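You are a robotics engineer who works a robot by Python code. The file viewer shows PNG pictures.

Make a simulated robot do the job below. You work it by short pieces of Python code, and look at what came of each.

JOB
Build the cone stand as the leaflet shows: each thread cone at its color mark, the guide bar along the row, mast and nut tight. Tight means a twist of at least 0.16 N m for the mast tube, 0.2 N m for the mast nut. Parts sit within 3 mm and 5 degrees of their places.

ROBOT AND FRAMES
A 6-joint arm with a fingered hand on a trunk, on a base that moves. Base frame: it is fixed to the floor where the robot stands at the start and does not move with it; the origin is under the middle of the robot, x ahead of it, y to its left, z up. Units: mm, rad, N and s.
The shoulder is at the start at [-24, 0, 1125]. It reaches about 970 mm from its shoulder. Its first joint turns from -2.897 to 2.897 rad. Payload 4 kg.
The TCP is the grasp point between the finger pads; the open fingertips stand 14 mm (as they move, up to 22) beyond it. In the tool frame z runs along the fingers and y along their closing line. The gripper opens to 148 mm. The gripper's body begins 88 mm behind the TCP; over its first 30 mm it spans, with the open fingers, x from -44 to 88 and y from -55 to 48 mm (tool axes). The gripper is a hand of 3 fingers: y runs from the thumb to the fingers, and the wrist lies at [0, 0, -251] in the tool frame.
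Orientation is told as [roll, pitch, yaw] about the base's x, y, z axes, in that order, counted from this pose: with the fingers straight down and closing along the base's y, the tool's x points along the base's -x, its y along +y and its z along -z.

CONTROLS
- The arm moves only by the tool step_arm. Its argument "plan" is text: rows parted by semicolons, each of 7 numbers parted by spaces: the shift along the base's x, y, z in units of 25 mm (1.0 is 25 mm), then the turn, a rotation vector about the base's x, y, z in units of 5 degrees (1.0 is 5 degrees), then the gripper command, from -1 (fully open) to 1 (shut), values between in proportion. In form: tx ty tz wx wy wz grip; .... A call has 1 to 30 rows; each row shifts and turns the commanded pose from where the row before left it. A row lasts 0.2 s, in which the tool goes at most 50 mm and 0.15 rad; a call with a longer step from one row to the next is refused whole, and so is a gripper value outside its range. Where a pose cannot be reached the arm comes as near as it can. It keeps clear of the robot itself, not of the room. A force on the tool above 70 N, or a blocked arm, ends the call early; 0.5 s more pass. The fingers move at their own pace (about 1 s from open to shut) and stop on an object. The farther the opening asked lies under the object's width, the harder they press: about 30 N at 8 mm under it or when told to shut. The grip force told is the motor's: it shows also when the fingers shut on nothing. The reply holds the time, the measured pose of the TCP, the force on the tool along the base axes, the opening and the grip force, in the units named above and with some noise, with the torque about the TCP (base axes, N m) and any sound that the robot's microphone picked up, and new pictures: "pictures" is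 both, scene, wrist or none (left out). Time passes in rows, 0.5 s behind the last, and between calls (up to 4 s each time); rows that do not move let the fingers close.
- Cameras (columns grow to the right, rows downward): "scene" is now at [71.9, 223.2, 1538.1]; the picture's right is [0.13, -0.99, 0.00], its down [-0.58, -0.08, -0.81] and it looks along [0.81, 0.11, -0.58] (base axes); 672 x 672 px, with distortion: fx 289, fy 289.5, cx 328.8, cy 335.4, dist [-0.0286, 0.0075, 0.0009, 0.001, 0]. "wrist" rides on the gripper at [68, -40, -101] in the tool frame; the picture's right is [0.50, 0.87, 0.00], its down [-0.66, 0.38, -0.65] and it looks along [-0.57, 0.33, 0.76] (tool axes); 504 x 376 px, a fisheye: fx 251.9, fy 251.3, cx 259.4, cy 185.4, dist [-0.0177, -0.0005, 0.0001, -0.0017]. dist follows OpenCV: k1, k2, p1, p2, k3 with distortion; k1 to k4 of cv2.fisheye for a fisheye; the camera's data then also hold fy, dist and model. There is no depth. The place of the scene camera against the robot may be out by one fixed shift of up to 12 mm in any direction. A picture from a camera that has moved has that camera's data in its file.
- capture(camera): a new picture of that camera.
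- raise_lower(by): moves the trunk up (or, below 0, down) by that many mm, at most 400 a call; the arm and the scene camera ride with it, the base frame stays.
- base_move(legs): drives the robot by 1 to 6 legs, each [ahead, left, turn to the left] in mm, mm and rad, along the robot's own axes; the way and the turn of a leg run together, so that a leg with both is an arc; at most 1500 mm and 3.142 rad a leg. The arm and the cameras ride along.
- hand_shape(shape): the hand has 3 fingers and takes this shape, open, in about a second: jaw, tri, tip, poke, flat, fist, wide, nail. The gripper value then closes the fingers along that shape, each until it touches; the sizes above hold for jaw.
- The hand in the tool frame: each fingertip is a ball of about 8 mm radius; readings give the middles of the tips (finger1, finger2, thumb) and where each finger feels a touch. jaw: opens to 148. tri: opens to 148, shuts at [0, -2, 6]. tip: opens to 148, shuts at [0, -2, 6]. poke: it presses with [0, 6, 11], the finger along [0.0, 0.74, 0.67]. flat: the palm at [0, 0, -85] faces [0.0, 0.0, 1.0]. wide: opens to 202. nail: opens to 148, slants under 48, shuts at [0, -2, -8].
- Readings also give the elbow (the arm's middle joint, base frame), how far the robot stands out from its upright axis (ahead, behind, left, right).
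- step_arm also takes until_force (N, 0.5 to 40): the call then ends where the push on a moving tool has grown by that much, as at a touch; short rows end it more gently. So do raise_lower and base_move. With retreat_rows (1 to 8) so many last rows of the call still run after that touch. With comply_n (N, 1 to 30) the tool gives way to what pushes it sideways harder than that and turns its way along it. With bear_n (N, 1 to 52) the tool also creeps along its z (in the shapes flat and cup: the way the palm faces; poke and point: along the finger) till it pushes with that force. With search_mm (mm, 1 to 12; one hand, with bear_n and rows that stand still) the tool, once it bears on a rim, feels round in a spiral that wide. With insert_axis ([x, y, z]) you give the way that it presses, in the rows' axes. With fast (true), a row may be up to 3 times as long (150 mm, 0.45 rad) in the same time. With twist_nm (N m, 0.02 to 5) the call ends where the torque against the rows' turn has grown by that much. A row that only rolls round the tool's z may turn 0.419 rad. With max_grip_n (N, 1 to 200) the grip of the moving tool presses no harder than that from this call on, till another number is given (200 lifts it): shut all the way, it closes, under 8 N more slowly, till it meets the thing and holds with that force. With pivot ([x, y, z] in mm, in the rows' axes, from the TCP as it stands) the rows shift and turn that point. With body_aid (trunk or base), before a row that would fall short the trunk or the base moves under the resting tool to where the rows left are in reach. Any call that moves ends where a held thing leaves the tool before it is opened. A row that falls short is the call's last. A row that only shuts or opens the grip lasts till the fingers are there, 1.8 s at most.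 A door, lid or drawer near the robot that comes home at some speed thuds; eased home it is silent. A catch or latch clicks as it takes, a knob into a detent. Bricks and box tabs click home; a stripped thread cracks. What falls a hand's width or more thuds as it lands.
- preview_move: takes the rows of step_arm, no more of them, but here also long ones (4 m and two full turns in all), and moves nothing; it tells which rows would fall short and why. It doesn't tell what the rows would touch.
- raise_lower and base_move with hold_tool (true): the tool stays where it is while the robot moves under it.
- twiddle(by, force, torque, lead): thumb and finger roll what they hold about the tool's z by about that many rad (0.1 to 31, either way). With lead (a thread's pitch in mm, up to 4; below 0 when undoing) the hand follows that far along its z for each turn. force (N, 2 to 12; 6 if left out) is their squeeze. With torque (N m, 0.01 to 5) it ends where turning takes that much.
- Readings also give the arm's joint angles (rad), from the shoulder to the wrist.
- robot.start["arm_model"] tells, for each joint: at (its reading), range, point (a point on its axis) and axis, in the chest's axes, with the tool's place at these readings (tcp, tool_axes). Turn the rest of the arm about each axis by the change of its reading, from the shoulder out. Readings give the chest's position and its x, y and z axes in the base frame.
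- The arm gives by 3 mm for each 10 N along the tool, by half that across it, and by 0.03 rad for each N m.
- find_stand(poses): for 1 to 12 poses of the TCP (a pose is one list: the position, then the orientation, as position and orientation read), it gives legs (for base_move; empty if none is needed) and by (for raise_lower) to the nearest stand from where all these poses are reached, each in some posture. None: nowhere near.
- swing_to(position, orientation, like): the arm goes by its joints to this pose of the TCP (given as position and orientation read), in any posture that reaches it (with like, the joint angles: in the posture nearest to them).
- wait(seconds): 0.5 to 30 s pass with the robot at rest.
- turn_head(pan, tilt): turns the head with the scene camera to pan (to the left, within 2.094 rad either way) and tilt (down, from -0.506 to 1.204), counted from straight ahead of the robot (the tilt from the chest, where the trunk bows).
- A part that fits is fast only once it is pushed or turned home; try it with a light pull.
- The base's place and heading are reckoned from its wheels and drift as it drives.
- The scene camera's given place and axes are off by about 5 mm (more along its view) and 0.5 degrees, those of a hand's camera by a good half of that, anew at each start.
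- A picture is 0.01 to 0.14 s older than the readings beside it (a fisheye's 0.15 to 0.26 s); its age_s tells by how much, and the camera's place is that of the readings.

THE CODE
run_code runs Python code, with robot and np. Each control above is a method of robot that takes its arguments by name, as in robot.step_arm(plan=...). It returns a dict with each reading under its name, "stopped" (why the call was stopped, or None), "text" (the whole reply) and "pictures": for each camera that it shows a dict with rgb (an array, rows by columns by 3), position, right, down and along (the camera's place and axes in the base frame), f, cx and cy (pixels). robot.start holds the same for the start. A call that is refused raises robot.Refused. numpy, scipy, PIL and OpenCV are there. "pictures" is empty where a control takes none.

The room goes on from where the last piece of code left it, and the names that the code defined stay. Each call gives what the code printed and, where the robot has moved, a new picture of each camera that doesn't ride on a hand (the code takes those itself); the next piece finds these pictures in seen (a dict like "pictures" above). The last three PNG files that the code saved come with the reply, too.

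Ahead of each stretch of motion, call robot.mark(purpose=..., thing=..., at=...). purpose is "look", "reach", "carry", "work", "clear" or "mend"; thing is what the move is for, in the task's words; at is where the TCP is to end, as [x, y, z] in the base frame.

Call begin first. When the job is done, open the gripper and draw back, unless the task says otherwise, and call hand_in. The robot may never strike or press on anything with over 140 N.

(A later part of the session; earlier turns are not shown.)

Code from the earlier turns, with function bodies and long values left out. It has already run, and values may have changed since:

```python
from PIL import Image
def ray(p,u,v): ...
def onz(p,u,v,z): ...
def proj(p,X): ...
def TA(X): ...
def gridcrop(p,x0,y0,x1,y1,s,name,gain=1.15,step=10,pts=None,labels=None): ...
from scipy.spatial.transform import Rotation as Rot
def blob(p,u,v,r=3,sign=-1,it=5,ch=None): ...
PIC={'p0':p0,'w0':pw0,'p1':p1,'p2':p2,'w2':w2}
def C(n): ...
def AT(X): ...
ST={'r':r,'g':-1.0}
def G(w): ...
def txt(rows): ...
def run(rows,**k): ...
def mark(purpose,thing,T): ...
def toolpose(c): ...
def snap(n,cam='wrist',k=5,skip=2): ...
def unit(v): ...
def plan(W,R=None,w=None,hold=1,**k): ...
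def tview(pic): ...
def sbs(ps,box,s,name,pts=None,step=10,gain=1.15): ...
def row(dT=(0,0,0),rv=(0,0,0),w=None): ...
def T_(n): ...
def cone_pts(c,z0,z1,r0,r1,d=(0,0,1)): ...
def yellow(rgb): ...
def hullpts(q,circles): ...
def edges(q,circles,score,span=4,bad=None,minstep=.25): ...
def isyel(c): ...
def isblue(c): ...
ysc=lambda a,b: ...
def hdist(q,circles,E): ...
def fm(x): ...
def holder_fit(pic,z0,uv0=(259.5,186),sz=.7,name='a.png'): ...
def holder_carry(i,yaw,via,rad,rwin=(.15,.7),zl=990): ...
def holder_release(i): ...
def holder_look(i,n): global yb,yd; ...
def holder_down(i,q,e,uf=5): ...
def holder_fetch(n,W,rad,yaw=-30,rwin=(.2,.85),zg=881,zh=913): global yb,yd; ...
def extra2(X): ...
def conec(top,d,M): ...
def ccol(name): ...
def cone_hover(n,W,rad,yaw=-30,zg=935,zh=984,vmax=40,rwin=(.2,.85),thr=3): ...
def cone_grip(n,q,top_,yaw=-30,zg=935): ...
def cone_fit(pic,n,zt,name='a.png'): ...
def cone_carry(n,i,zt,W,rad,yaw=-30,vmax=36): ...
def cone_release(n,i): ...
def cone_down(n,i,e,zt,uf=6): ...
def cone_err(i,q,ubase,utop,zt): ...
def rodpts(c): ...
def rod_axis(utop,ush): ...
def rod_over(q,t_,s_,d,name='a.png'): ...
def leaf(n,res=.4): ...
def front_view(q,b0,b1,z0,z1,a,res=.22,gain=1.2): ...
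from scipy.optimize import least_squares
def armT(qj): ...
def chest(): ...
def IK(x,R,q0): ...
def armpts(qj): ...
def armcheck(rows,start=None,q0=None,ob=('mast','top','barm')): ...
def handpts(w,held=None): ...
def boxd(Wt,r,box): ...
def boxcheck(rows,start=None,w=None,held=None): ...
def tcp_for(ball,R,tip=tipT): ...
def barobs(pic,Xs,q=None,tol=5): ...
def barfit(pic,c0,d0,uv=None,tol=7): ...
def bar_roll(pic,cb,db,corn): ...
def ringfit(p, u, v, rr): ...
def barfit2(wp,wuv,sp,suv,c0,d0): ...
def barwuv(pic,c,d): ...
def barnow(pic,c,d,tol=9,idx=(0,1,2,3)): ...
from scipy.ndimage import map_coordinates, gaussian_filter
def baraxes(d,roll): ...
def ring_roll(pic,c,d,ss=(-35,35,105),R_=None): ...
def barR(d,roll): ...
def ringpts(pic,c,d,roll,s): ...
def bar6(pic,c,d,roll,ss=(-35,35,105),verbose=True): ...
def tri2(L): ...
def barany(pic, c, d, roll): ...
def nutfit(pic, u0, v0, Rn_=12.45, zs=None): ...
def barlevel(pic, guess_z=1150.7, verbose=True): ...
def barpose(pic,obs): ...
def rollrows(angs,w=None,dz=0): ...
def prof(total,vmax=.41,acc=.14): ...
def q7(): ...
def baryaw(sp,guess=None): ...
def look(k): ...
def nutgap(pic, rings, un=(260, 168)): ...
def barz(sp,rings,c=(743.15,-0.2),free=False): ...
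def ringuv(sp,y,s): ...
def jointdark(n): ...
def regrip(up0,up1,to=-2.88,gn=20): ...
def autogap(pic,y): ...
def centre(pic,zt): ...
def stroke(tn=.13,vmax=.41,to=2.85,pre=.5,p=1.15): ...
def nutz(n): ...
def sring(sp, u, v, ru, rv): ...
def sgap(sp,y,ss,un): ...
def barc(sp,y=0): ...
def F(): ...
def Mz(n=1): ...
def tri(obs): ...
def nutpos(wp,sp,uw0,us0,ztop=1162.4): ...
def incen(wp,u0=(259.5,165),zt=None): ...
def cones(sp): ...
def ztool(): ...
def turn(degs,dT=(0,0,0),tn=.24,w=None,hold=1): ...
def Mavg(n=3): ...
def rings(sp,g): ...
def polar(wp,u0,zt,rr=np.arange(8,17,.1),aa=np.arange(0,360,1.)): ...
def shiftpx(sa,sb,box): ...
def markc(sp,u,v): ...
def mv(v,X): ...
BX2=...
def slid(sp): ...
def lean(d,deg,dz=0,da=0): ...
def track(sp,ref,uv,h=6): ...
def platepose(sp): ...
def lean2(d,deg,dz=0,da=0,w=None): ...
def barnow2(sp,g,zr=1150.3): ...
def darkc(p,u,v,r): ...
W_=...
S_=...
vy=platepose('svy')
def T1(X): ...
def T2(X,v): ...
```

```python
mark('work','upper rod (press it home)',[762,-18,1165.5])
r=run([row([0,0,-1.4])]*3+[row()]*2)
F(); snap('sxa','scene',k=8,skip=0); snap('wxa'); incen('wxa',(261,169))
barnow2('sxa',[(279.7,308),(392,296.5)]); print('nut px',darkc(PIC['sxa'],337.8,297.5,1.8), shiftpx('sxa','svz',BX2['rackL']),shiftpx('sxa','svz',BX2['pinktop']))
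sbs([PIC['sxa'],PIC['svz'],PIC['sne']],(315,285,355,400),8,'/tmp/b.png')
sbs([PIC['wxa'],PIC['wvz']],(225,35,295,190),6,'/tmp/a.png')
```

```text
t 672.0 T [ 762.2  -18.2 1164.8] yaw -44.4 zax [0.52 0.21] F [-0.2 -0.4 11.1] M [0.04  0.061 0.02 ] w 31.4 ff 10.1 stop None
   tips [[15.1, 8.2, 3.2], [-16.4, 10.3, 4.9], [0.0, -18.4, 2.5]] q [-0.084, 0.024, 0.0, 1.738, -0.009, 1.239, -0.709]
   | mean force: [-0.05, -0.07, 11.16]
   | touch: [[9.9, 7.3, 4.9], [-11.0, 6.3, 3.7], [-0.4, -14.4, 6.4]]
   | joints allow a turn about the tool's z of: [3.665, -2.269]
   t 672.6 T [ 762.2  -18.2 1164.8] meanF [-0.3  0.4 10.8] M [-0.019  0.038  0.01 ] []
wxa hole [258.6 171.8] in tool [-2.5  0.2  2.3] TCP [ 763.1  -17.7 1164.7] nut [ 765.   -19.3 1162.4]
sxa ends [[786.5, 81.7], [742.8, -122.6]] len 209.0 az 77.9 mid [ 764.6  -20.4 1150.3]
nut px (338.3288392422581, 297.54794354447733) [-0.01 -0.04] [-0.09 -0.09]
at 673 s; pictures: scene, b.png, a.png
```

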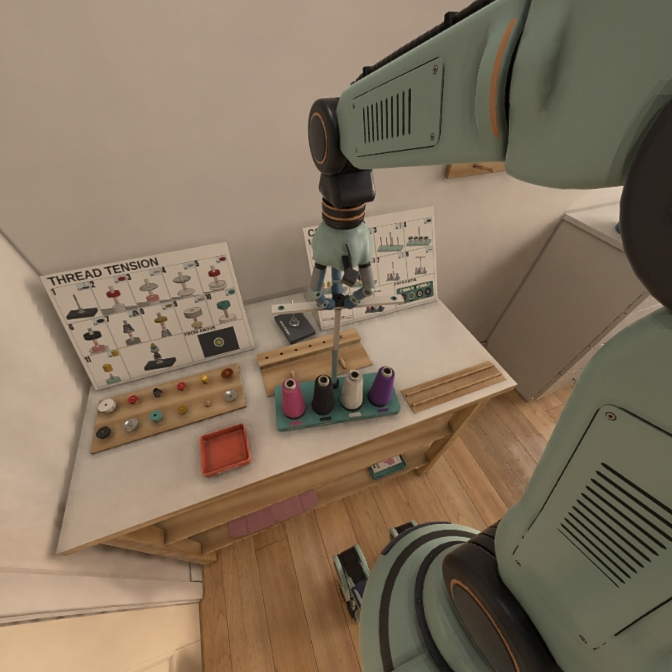

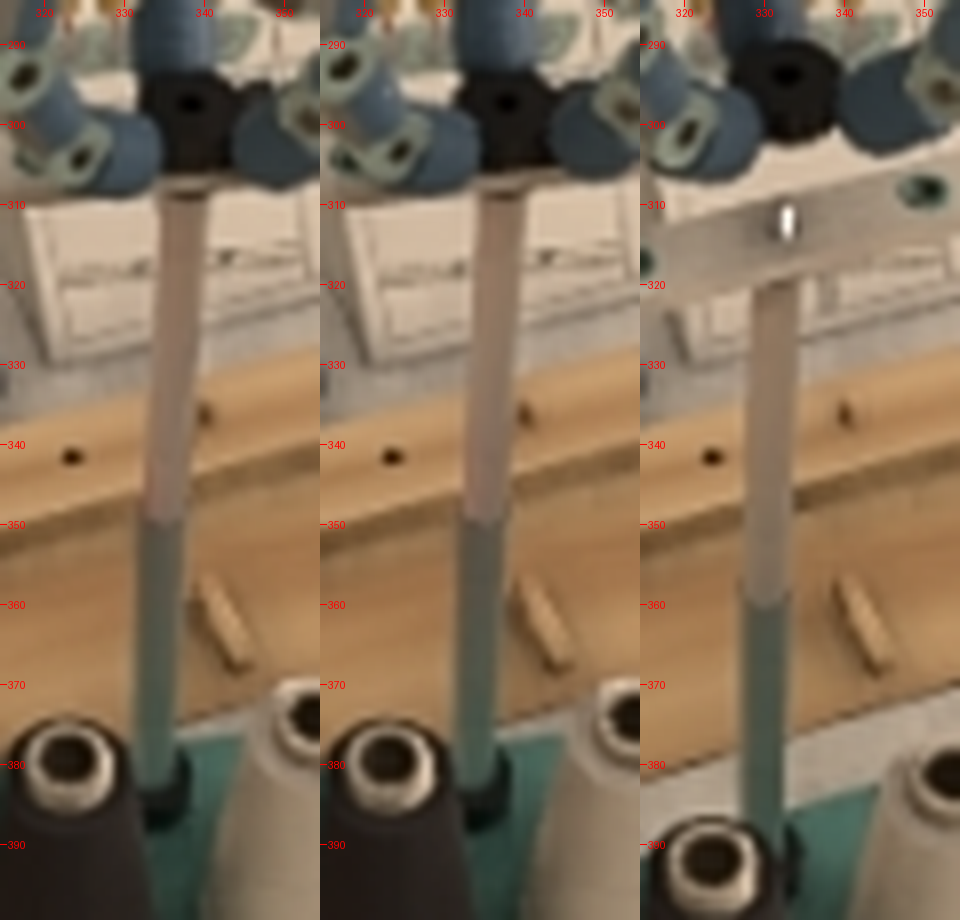

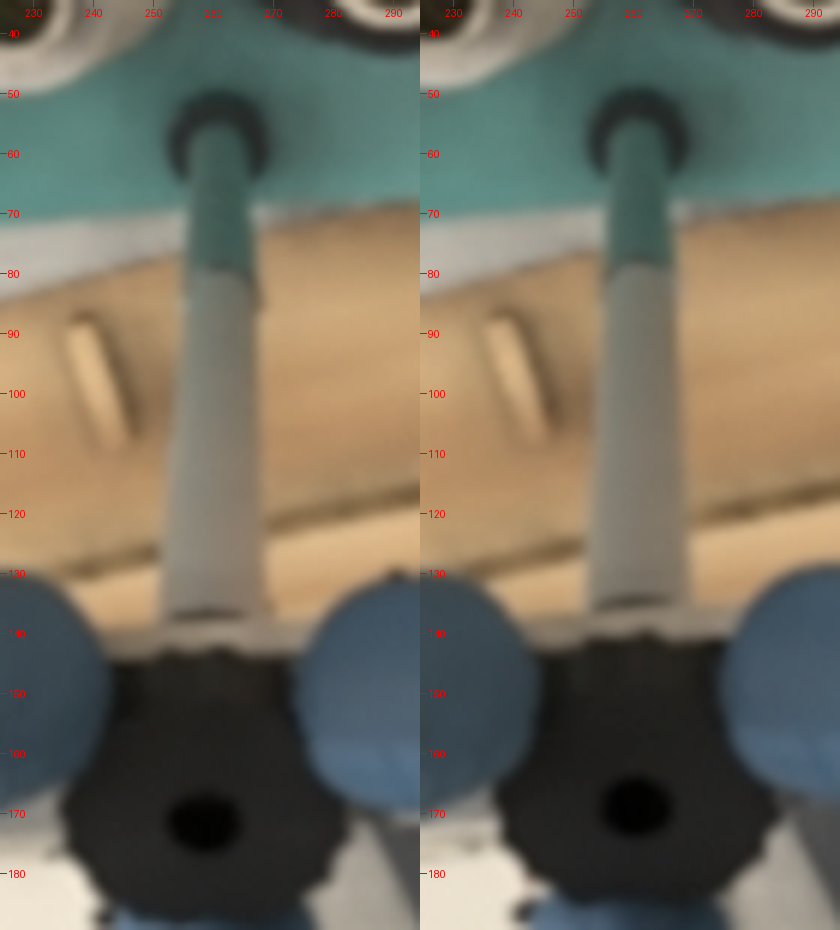

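```python
mark('clear','mast nut (unload before letting go)',[762,-17.5,1168])
r=run([row([-.15,.3,1.9])]*3+[row()]*2)
F(); snap('sxb','scene',k=8,skip=0); snap('wxb',k=8); incen('wxb',(260,169))
barnow2('sxb',[(279.7,308),(392,296.5)]); print('nut px',darkc(PIC['sxb'],337.8,297.5,1.8))
def edgesat(wp,v,u0,hw):
    a=gaussian_filter(PIC[wp]['rgb'].astype(float),(1.0,.5,0)); us=np.arange(u0-hw,u0+hw,.1); L=np.stack([map_coordinates(a[...,k],[0*us+v,us],order=3) for k in range(3)],1)
    g=np.linalg.norm(np.gradient(L,axis=0),axis=1); m=len(us)//2; i=g[:m-20].argmax(); j=m+20+g[m+20:].argmax(); return (us[i]+us[j])/2,us[j]-us[i]
def collin(wp,collar,tube,nut,rod=None):
    # side offset of the nut from the plane through the camera and the tube's axis
    tq=tview(wp); o=np.array(tq['position'],float)
    c=edgesat(wp,*collar); t=edgesat(wp,*tube); n=darkc(PIC[wp],*nut,6); print('collar',np.round(c,2),'tube',np.round(t,2),'nut',np.round(n,2))
    d1=unit(ray(tq,c[0],collar[0])); d2=unit(ray(tq,t[0],tube[0])); N=unit(np.cross(d1,d2)); P_=onz(tq,*n,TA(toolpose(PIC[wp])[0])[2]-1163.0); e=(P_-o)@N
    x_,R_=toolpose(PIC[wp]); print(wp,'nut off the tube plane',TA(R_@(N*e)).round(1))
    if rod:
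        for rr_ in rod:
            q=edgesat(wp,*rr_); print('  rod at v',rr_[0],np.round(q,2),'off plane, px',np.round(np.degrees(unit(ray(tq,q[0],rr_[0]))@N)*4.4,2))
collin('wxb',(58,261,11),(76,261,9),(260,169),[(90,261,10),(110,261,11),(128,261,12)])
sbs([PIC['wxb'],PIC['wvz']],(225,35,295,190),6,'/tmp/a.png')
```

```text
t 673.7 T [ 761.1  -16.9 1166.6] yaw -44.3 zax [0.4  0.17] F [ 0.2 -0.5  0.7] M [0.013 0.006 0.   ] w 28.9 ff 7.1 stop None
   tips [[15.4, 9.9, 4.5], [-16.4, 10.3, 4.9], [0.2, -18.7, 5.5]] q [-0.086, 0.023, 0.0, 1.735, -0.009, 1.246, -0.707]
   | mean force: [0.33, 0.46, 0.63]
   | touch: [[9.9, 7.8, 4.2], [-11.2, 7.3, 4.0], [0.0, -13.0, 5.2]]
   | joints allow a turn about the tool's z of: [3.665, -2.269]
   t 674.2 T [ 761.1  -16.9 1166.5] meanF [-0.2 -0.1  1. ] M [-0.01   0.003 -0.01 ] []
wxb hole [258.2 170. ] in tool [-2.7  0.1  4.1] TCP [ 762.9  -16.6 1166.5] nut [ 764.9  -18.4 1162.4]
sxb ends [[786.7, 82.1], [741.9, -122.3]] len 209.2 az 77.6 mid [ 764.3  -20.1 1150.3]
nut px (338.35456039516663, 297.8263207489871)
collar [260.45  16.9 ] tube [260.9  11.2] nut [258.22 169.99]
wxb nut off the tube plane [-0.6 -2.4  0. ]
  rod at v 90 [260.6  11.8] off plane, px 0.63
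  rod at v 110 [259.8  15.2] off plane, px 1.88
  rod at v 128 [259.1  17.4] off plane, px 2.99
at 674 s; pictures: scene, a.png
```

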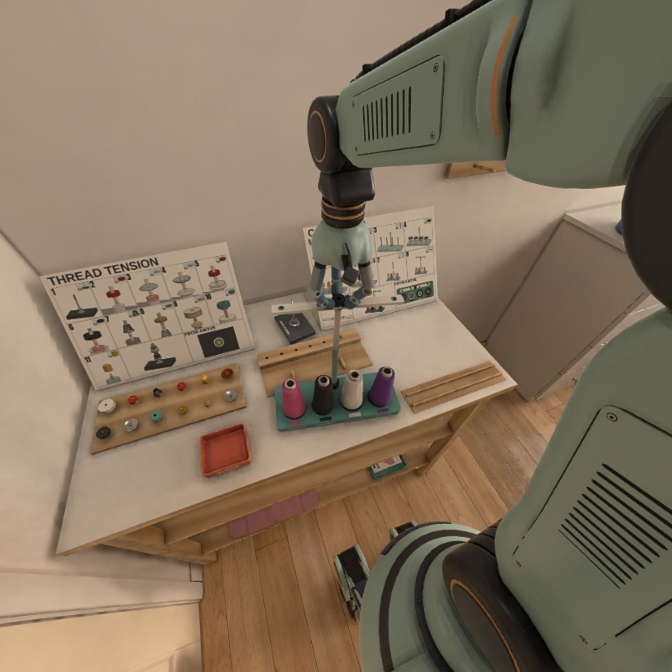

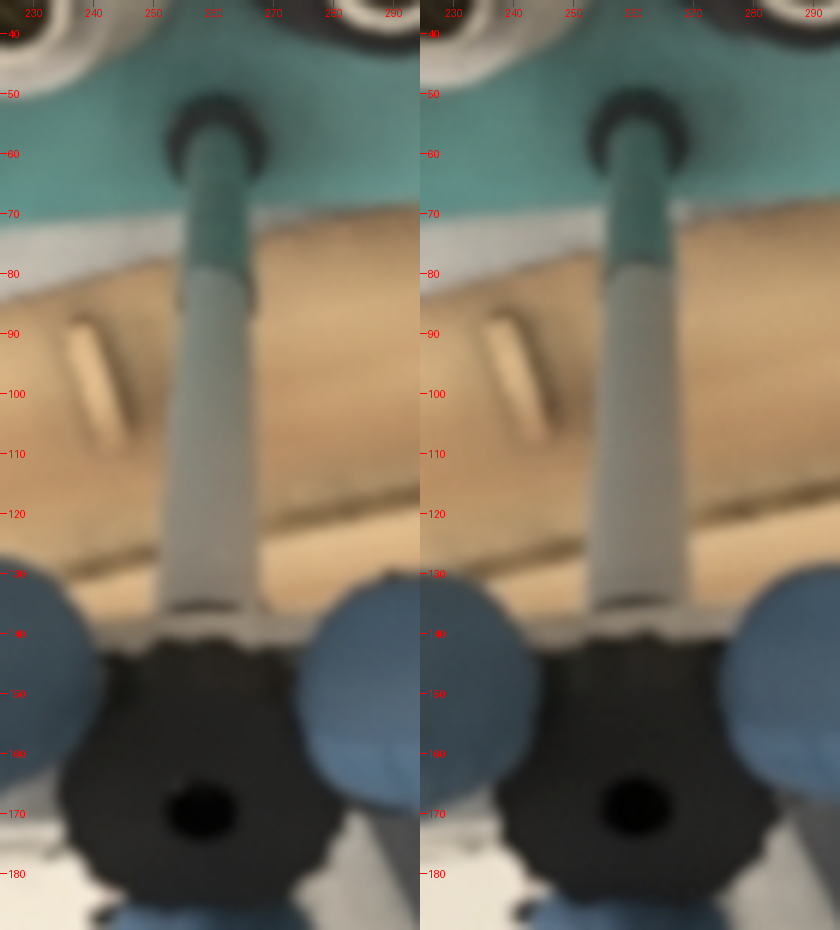

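```python
mark('work','guide bar (set the rod upright)',[760.7,-15,1166.5])
r=run([row([-.2,.95,0],rv=(0,0,.35))]*2+[row()]*2)
snap('sxc','scene',k=8,skip=1); snap('wxc',k=8); incen('wxc',(260,169))
barnow2('sxc',[(279.7,308),(392,296.5)]); print('nut px',darkc(PIC['sxc'],337.8,297.5,1.8))
collin('wxc',(58,260,11),(76,260,9),(260,169),[(90,260,10),(110,260,11),(128,260,12)])
gridcrop(PIC['wxc'],225,35,295,190,6,'/tmp/a.png')
```

```text
t 675.1 T [ 760.4  -13.9 1166.3] yaw -43.8 zax [0.4  0.25] F [-0.9  0.5  0.2] M [ 0.035 -0.022  0.06 ] w 29.2 ff 6.1 stop None
   tips [[15.5, 9.9, 3.5], [-16.4, 10.3, 4.9], [-0.2, -18.7, 4.1]] q [-0.091, 0.023, 0.0, 1.735, -0.01, 1.246, -0.71]
   | mean force: [-0.13, -0.11, 0.15]
   | touch: [[9.1, 6.9, 3.7], [-11.1, 7.3, 3.4], [-0.4, -13.0, 4.3]]
   | joints allow a turn about the tool's z of: [3.665, -2.269]
wxc hole [258.  169.3] in tool [-2.8 -0.   4.7] TCP [ 762.5  -14.3 1167.1] nut [ 764.6  -16.3 1162.4]
sxc ends [[785.2, 84.6], [742.5, -121.0]] len 209.9 az 78.3 mid [ 763.8  -18.2 1150.3]
nut px (337.31865418230916, 298.339230406535)
collar [259.15  16.3 ] tube [258.95  11.3 ] nut [257.96 169.35]
wxc nut off the tube plane [-0. -0. -0.]
  rod at v 90 [258.85  12.1 ] off plane, px -0.05
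  rod at v 110 [258.5  15.2] off plane, px 0.09
  rod at v 128 [258.1  17.4] off plane, px 0.3
at 675 s; pictures: scene, a.png
```

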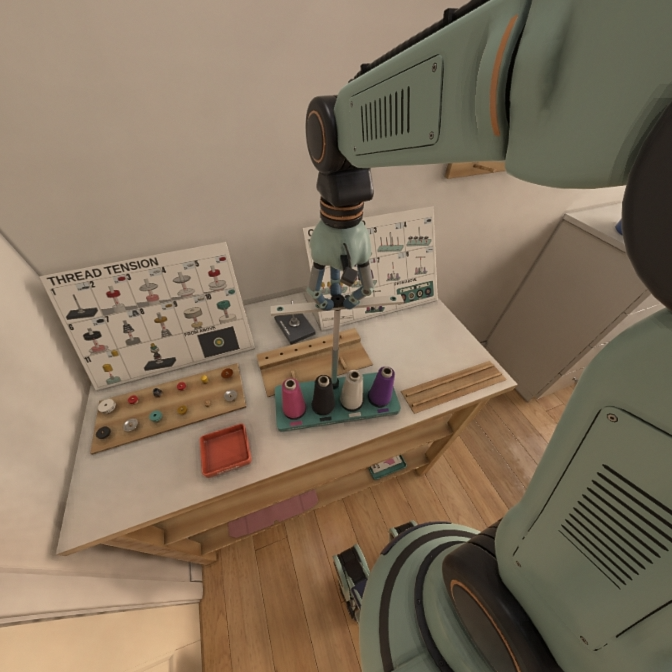

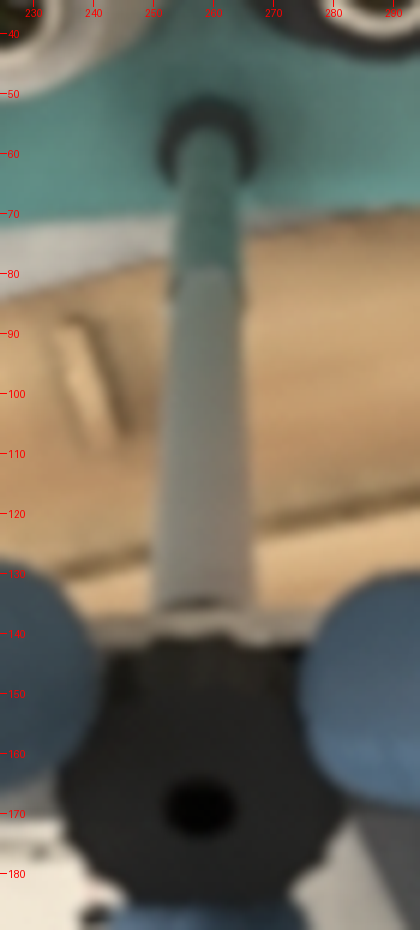

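```python
mark('clear','mast nut',[761,-15,1181])
rows=[row([0,0,.9],w=24),row([0,0,1.8],w=33),row([0,0,3],w=46)]
an=prof(np.radians(57),vmax=.3)
rows+=[[0,0,9/len(an)/25,0,0,-np.degrees(a)/5,G(50)] for a in an]+[row(w=50)]
r=run(rows)
snap('sxd','scene',k=8,skip=1); snap('wxd',k=8)
barnow2('sxd',[(279.7,308),(392,296.5)]); print('nut px',darkc(PIC['sxd'],337.5,298,1.8))
gridcrop(PIC['wxd'],215,30,305,190,6,'/tmp/a.png')
sbs([PIC['sxd'],PIC['sxc']],(260,275,405,450),4,'/tmp/b.png')
```

```text
t 677.6 T [ 762.5  -14.7 1180.5] yaw -100.8 zax [ 0.35 -0.3 ] F [-0.7  0.8  0.1] M [-0.038  0.012 -0.01 ] w 49.5 ff 0.2 stop None
   tips [[27.6, 16.0, 6.7], [-28.1, 16.5, 6.5], [-0.2, -33.0, 6.3]] q [-0.098, 0.019, 0.0, 1.7, -0.019, 1.286, 0.293]
   | joints allow a turn about the tool's z of: [2.618, -3.316]
sxd ends [[785.2, 84.8], [743.3, -120.9]] len 209.9 az 78.5 mid [ 764.2  -18.  1150.3]
nut px (334.38564891917605, 296.18114589627055)
at 678 s; pictures: scene, a.png, b.png
```

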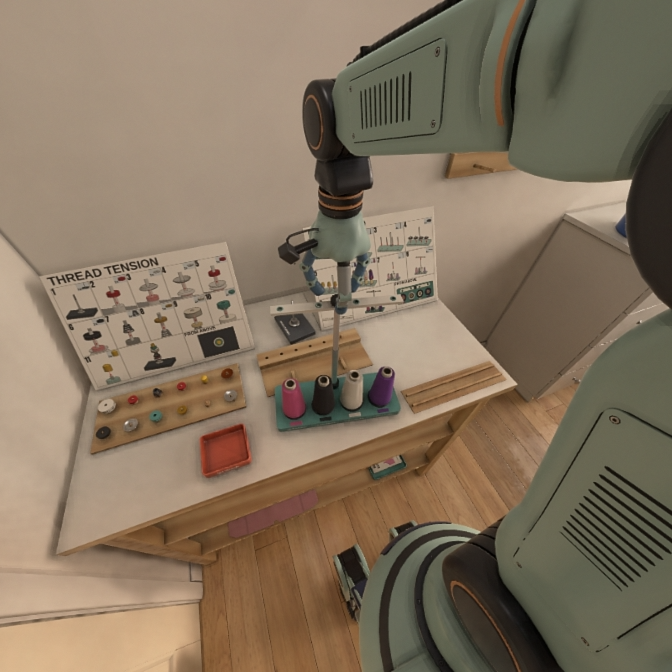

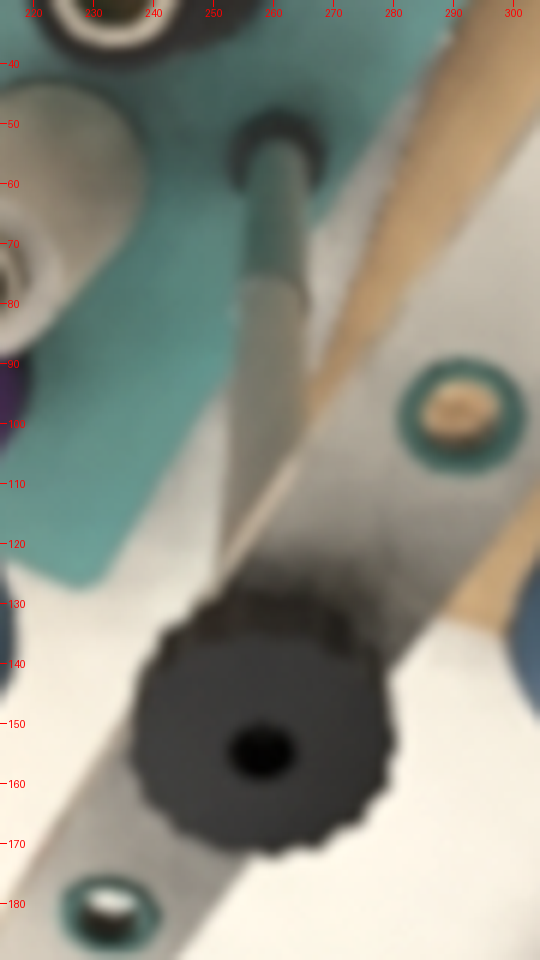

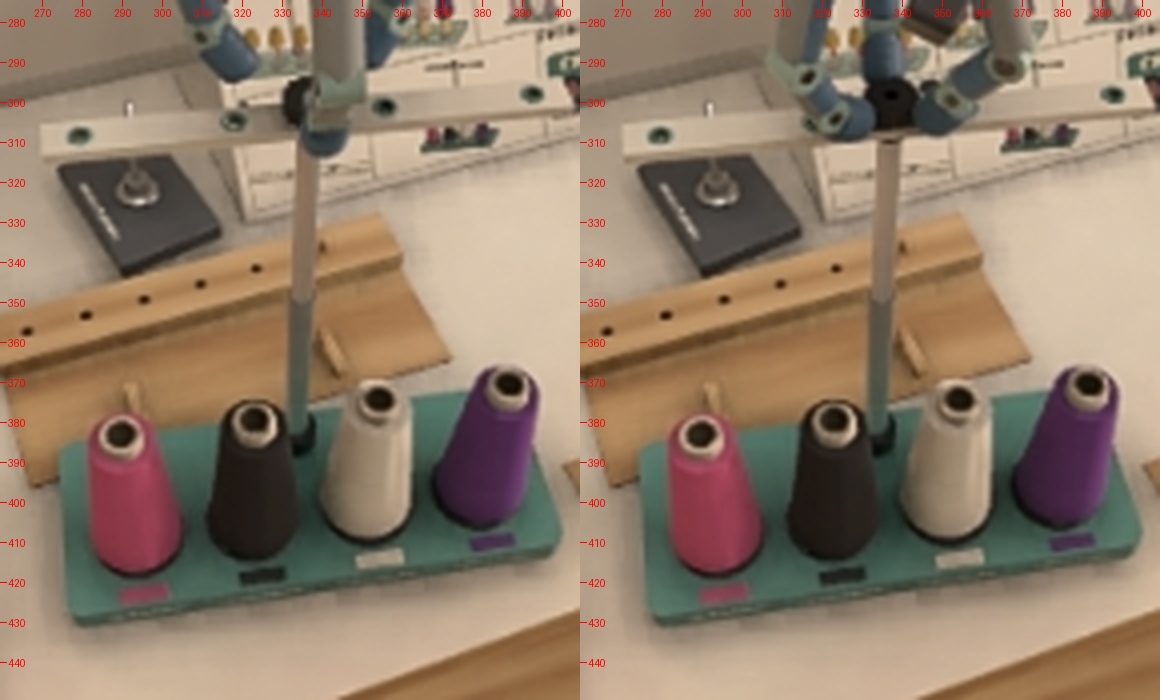

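```python
collin('wxd',(56,260.5,11),(73,260.3,9),(258,154.7),[(88,260,10),(96,259.5,10)])
for v in (54,56,58): print('collar',v,np.round(edgesat('wxd',v,260.5,11),2))
for v in (64,67,70,73): print('tube',v,np.round(edgesat('wxd',v,260.3,8),2))
nw=darkc(PIC['wxd'],258,154.7,6)
print('nut',tri([(C('wxc'),(257.96,169.35)),(C('wxd'),nw)]))
# cones against the plate, from the first side view
Image.fromarray(PIC['wxd']['rgb'].astype(np.uint8)).resize((1260,940)).save('/tmp/b.png')
gridcrop(PIC['wxc'],145,0,375,90,6,'/tmp/a.png')
sbs([PIC['sxd'],PIC['sne']],(262,355,402,455),6,'/tmp/c.png')
```

```text
collar [260.8  16.6] tube [260.25  10.9 ] nut [258.32 155.12]
wxd nut off the tube plane [0.3 0.1 0. ]
  rod at v 88 [259.5  11.8] off plane, px 0.27
  rod at v 96 [259.2  13. ] off plane, px 0.31
collar 54 [260.9  16.4]
collar 56 [260.8  16.6]
collar 58 [260.8  16. ]
tube 64 [259.65   8.5 ]
tube 67 [260.05   9.3 ]
tube 70 [260.55  10.7 ]
tube 73 [260.25  10.9 ]
nut (array([ 762.86844289,  -16.08190676, 1165.31443534]), [array([-0.44,  0.78]), array([-0.26, -0.78])])
at 678 s; pictures: b.png, a.png, c.png
```

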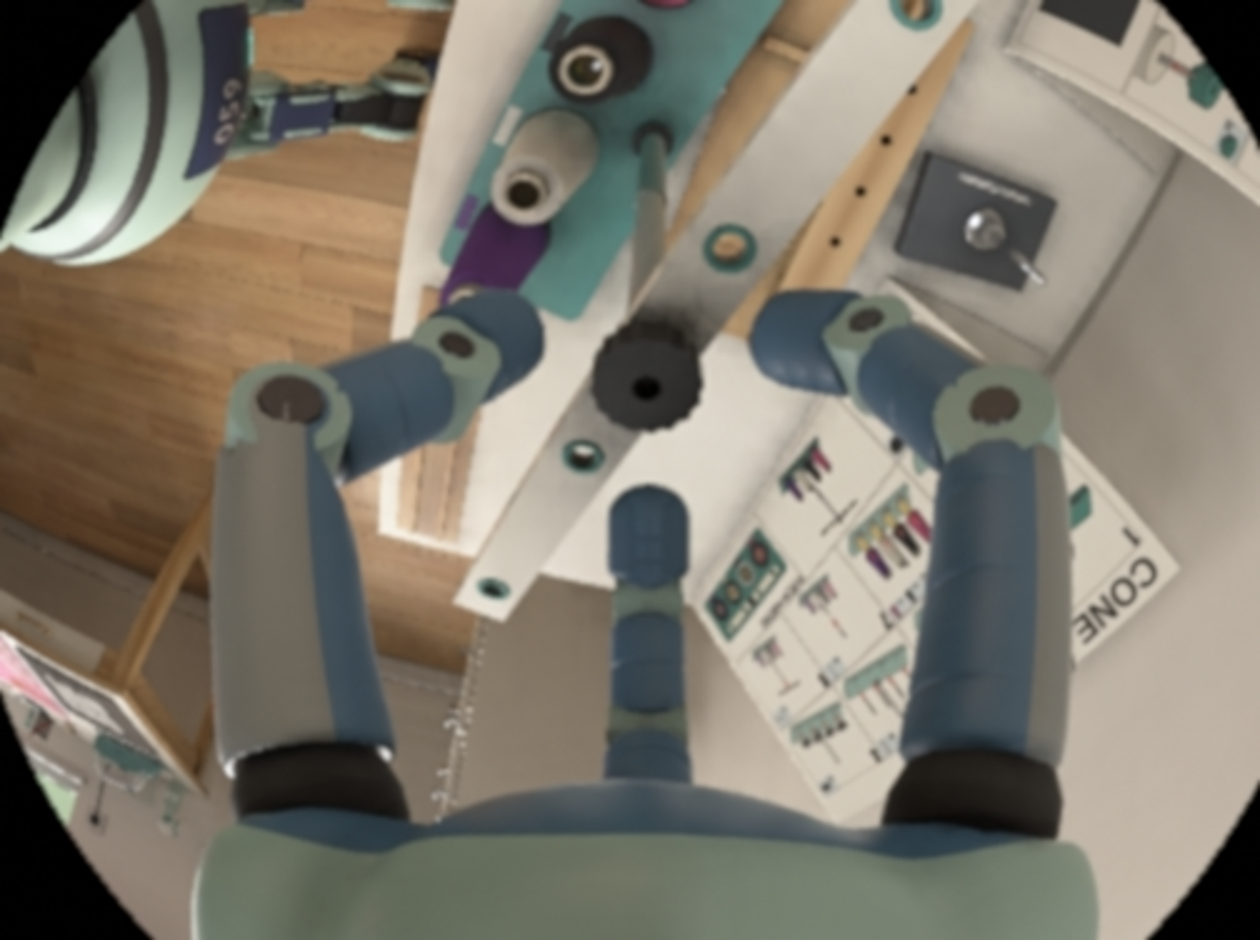

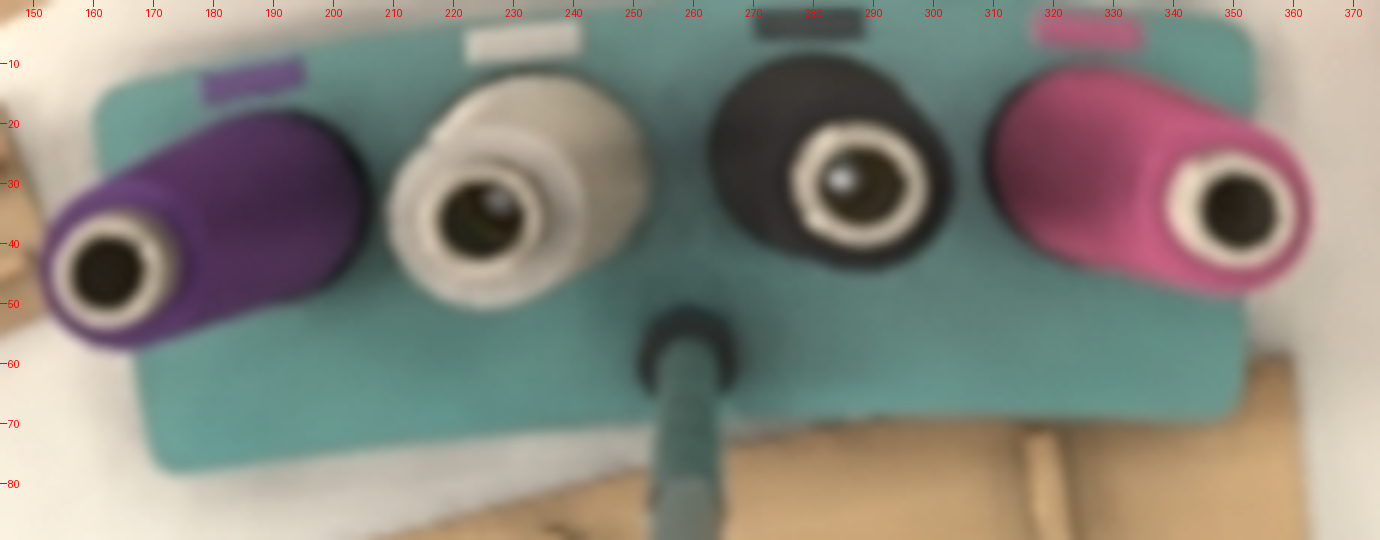

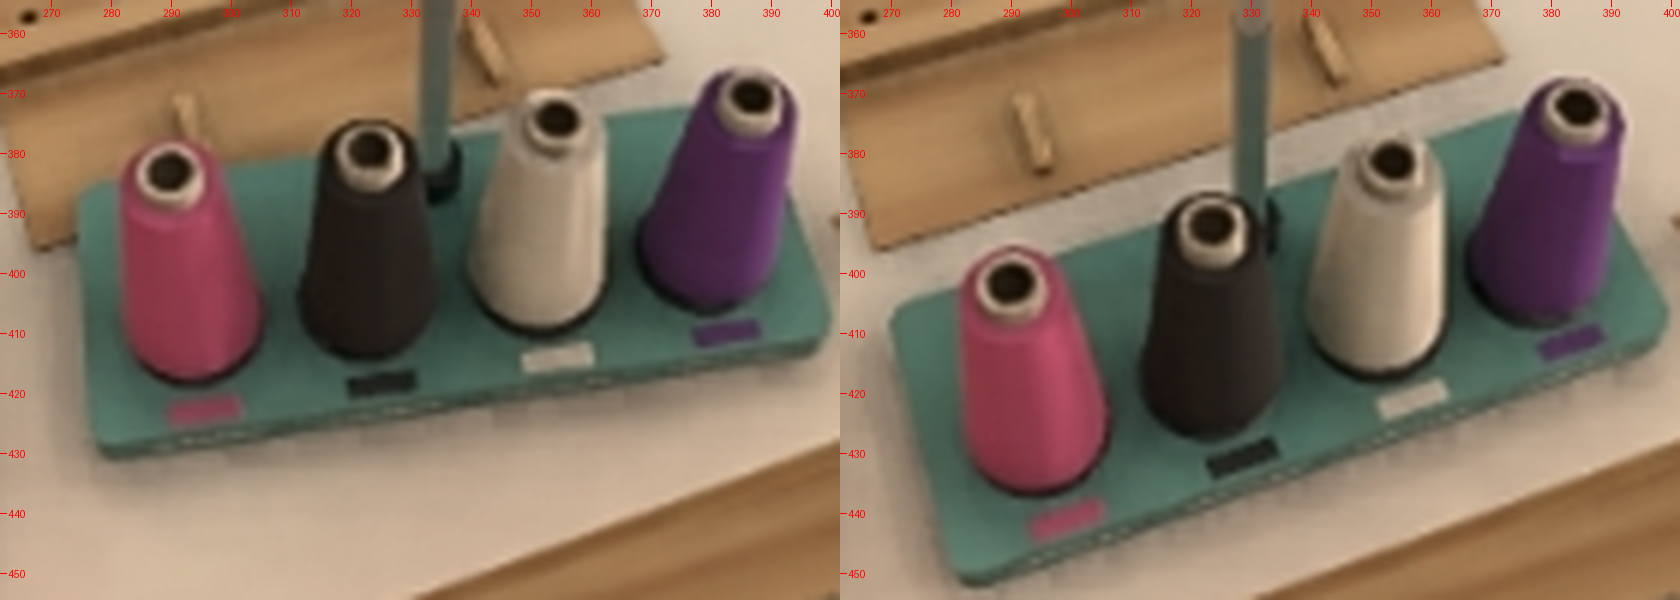

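```python
def knurl(wp,u0,zt,arcs):
    im=polar(wp,u0,zt,rr=np.arange(10.8,13.6,.1)).mean(2).mean(0); out=[]
    for a0,a1 in arcs:
        a=np.arange(a0,a1); y=im[a]; A=np.c_[np.ones(len(a)),a-a.mean(),(a-a.mean())**2,np.cos(np.radians(16*a)),np.sin(np.radians(16*a))]; c=np.linalg.lstsq(A,y,rcond=None)[0]; out.append(round(np.degrees(np.arctan2(c[4],c[3]))/16%22.5,1))
    return out
def barang(wp,r1,r2,L,rad=(9,9)):
    tq=tview(wp); a=ringfit(PIC[wp],*r1,rad[0]); b=ringfit(PIC[wp],*r2,rad[1]); s=least_squares(lambda z:np.linalg.norm(onz(tq,*a,z[0])-onz(tq,*b,z[0]))-L,[14]); d=onz(tq,*a,s.x[0])-onz(tq,*b,s.x[0]); return round(np.degrees(np.arctan2(d[1],d[0])),1),s.x.round(1)
print('wxd',knurl('wxd',(258.3,155),17,[(70,130),(130,170),(200,250)]),barang('wxd',(291.5,99),(233,182),69.6,(12,9)))
print('wvo',knurl('wvo',(255.3,170),1,[(62,108),(190,236)]),barang('wvo',(302,112.5),(218.5,187),69.6,(12,9)))
print('wvw',knurl('wvw',(252.9,164),5,[(62,108),(190,236)]))
print('wvy',knurl('wvy',(261.1,167.8),4,[(62,108),(190,236)]),barang('wvy',(420,152),(103,166.5),208.8,(8,8)))
Image.fromarray(PIC['wvw']['rgb'].astype(np.uint8)).resize((1008,752)).save('/tmp/b.png')
rows=plan([[762,-15,1215],[700,-15,1275]],w=148,gwin=(.25,1),hold=1); print(len(rows)); print(robot.preview_move(plan=txt(rows))['text'])
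```

```text
wxd [np.float64(21.4), np.float64(19.0), np.float64(0.2)] (np.float64(0.8), array([28.3]))
wvo [np.float64(16.4), np.float64(20.9)] (np.float64(15.0), array([16.6]))
wvw [np.float64(8.7), np.float64(12.2)]
wvy [np.float64(7.7), np.float64(11.9)] (np.float64(56.6), array([16.3]))
7
every row is in reach
fingertips at the last pose, as now bent (base frame): [[681.0, 228.0, 1269.0], [688.0, 173.0, 1269.0], [636.0, 195.0, 1268.0]]
at 678 s; pictures: scene, b.png
```

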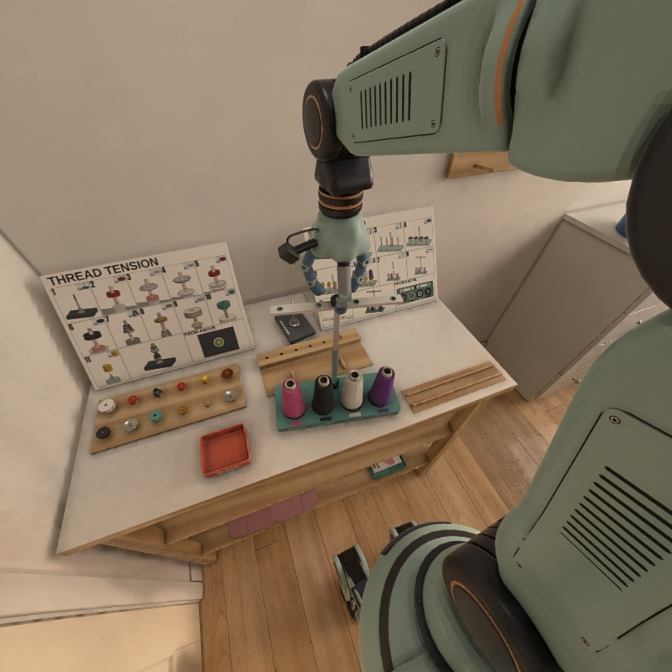

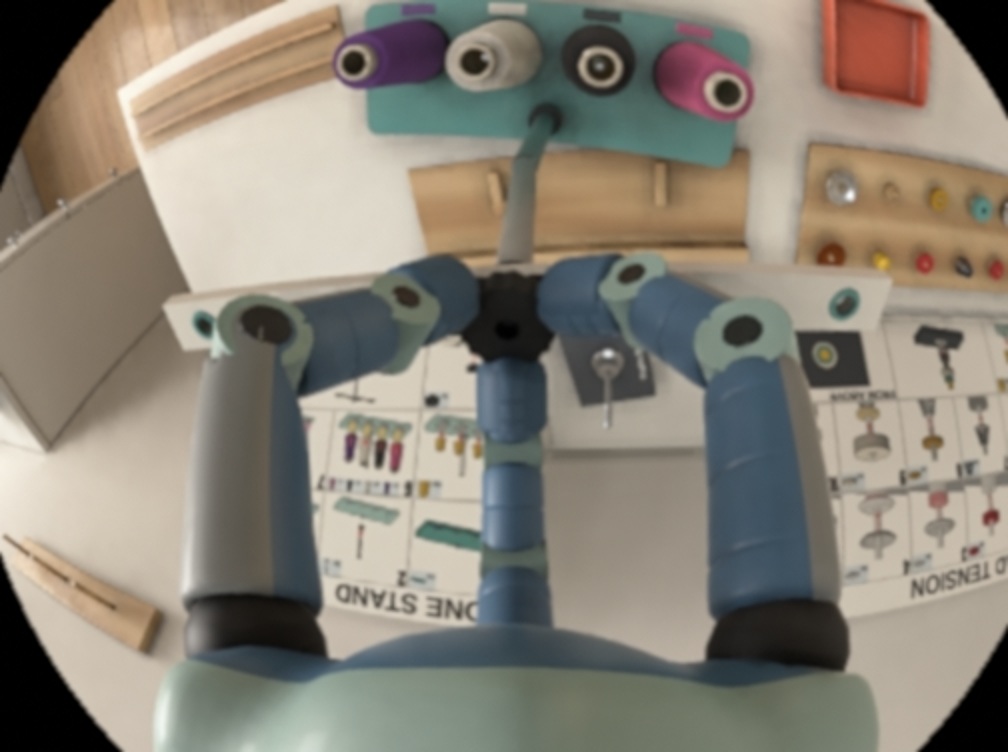

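```python
mark('clear','cone stand',[700,-15,1275])
r=run(rows)
snap('sxe','scene',k=8,skip=1); snap('wxe',k=5)
barnow2('sxe',[(279.7,308),(392,297)]); print('nut px',darkc(PIC['sxe'],337.4,298.2,1.8)); platepose('sxe')
gridcrop(PIC['sxe'],250,270,420,450,6,'/tmp/a.png')
Image.fromarray(PIC['wxe']['rgb'].astype(np.uint8)).resize((1260,940)).save('/tmp/b.png')
```

```text
t 679.4 T [ 696.9  -15.1 1275. ] yaw -100.8 zax [ 0.35 -0.3 ] F [-0.5 -0.5 -0.1] M [0.013 0.006 0.01 ] w 146.5 ff 0.0 stop None
   tips [[70.5, 40.2, 5.6], [-71.5, 41.3, 6.5], [0.0, -82.6, 6.6]] q [-0.12, -0.166, 0.0, 1.644, -0.021, 1.525, 0.311]
   | joints allow a turn about the tool's z of: [2.618, -3.316]
sxe ends [[785.1, 84.8], [743.2, -120.8]] len 209.8 az 78.5 mid [ 764.1  -18.  1150.3]
nut px (337.06894659905134, 298.01354529519205)
sxe shift [ 4.2 -2.4 -1.1] rot [-0.05  0.13 -1.73] res 0.14
at 679 s; pictures: scene, a.png, b.png
```

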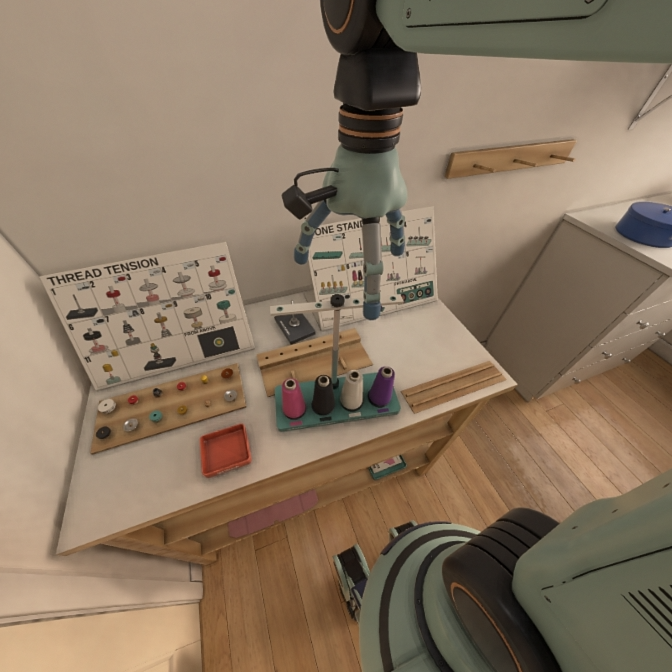

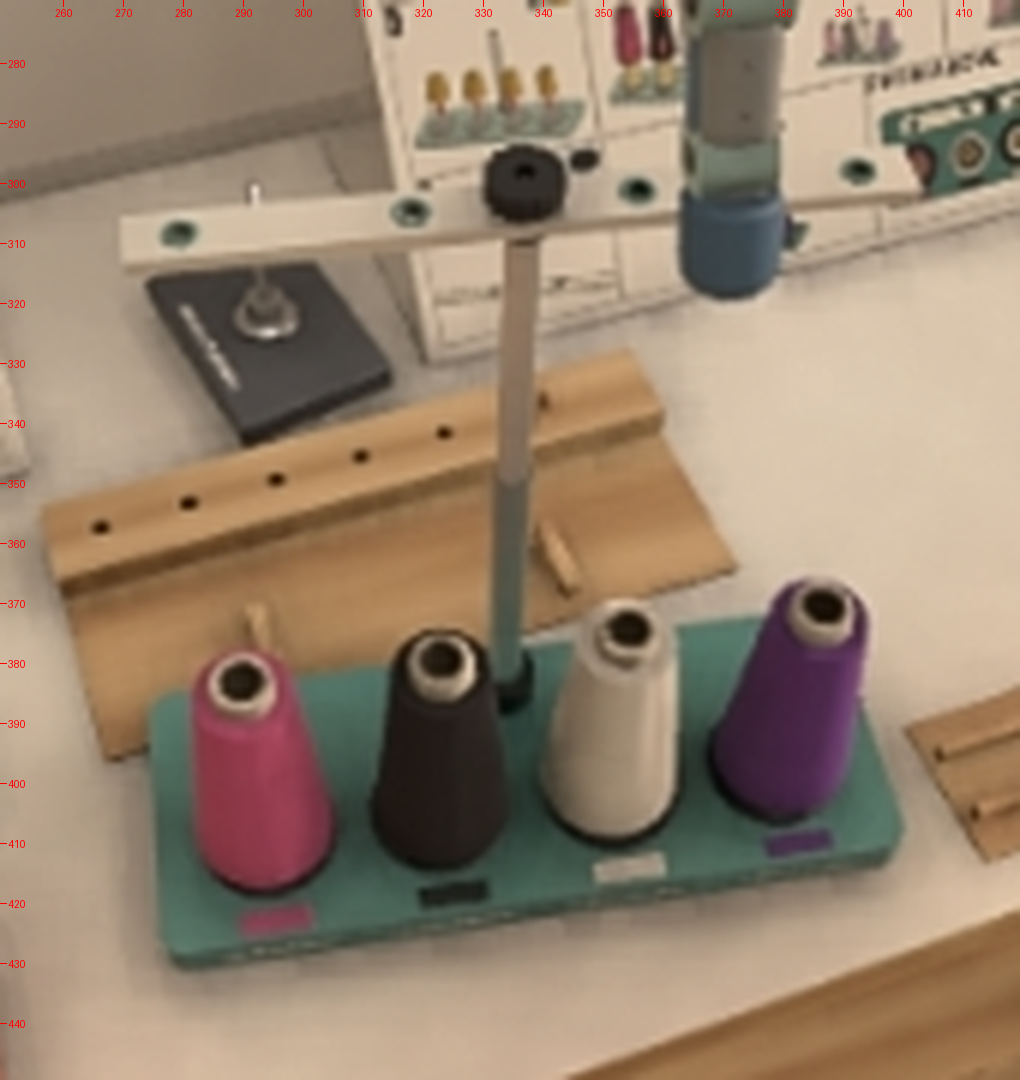

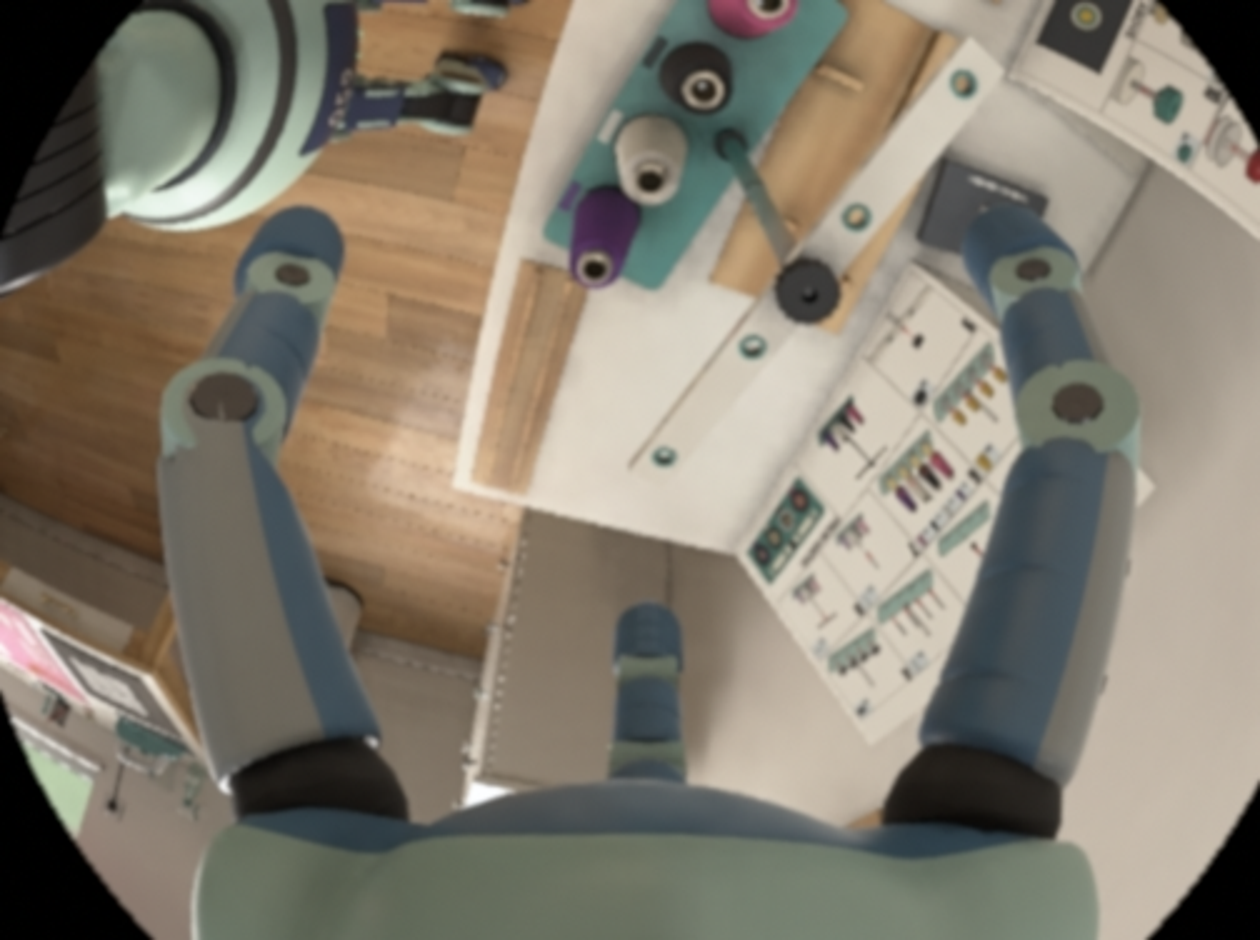

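```python
r=robot.wait(seconds=5); ST['r']=r
snap('sxf','scene',k=8,skip=0); snap('wxf',k=5)
barnow2('sxf',[(279.7,308),(392,297)]); print('nut px',darkc(PIC['sxf'],337.4,298.2,1.8))
a=TA(onz(C('wxf'),*ringfit(PIC['wxf'],385,33.5,7),1151.5)); b=TA(onz(C('wxf'),*ringfit(PIC['wxf'],266,182.5,6),1151.5)); d=a-b; print('bar az',np.degrees(np.arctan2(d[1],d[0])).round(1),np.linalg.norm(d).round(1))
P_=np.array([TA(onz(C('sxf'),*darkc(PIC['sxf'],*u,3.5),985.5)) for u in [(290,383),(323,380),(354,374),(386.5,370.5)]]); d=P_[0]-P_[-1]; print('row az',np.degrees(np.arctan2(d[1],d[0])).round(1),P_.round(1)[:,:2].tolist())
```

```text
sxf ends [[785.1, 84.7], [743.2, -120.8]] len 209.7 az 78.5 mid [ 764.2  -18.1 1150.3]
nut px (337.1024741426356, 298.0119339753405)
bar az 78.6 211.4
row az 79.3 [[733.1, 94.9], [718.5, 25.8], [708.4, -41.8], [694.0, -112.2]]
at 684 s; pictures: scene
```

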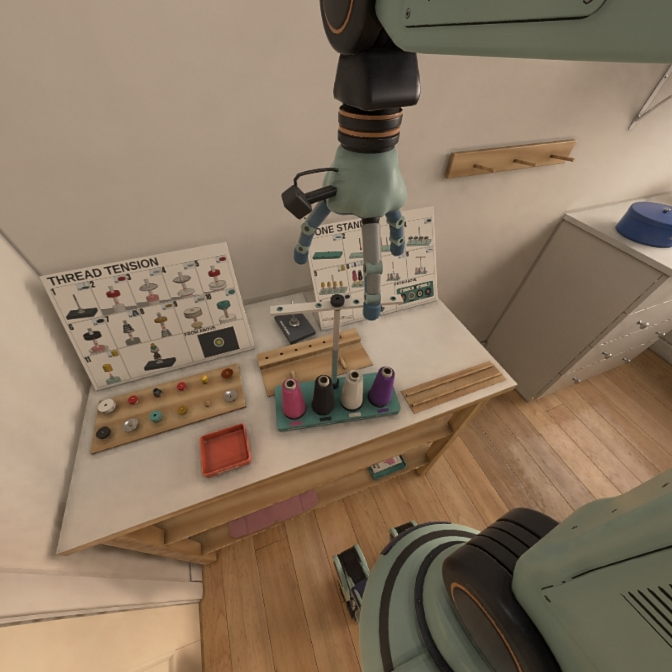

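Request:
hand_in()

```text
Handed in.
```

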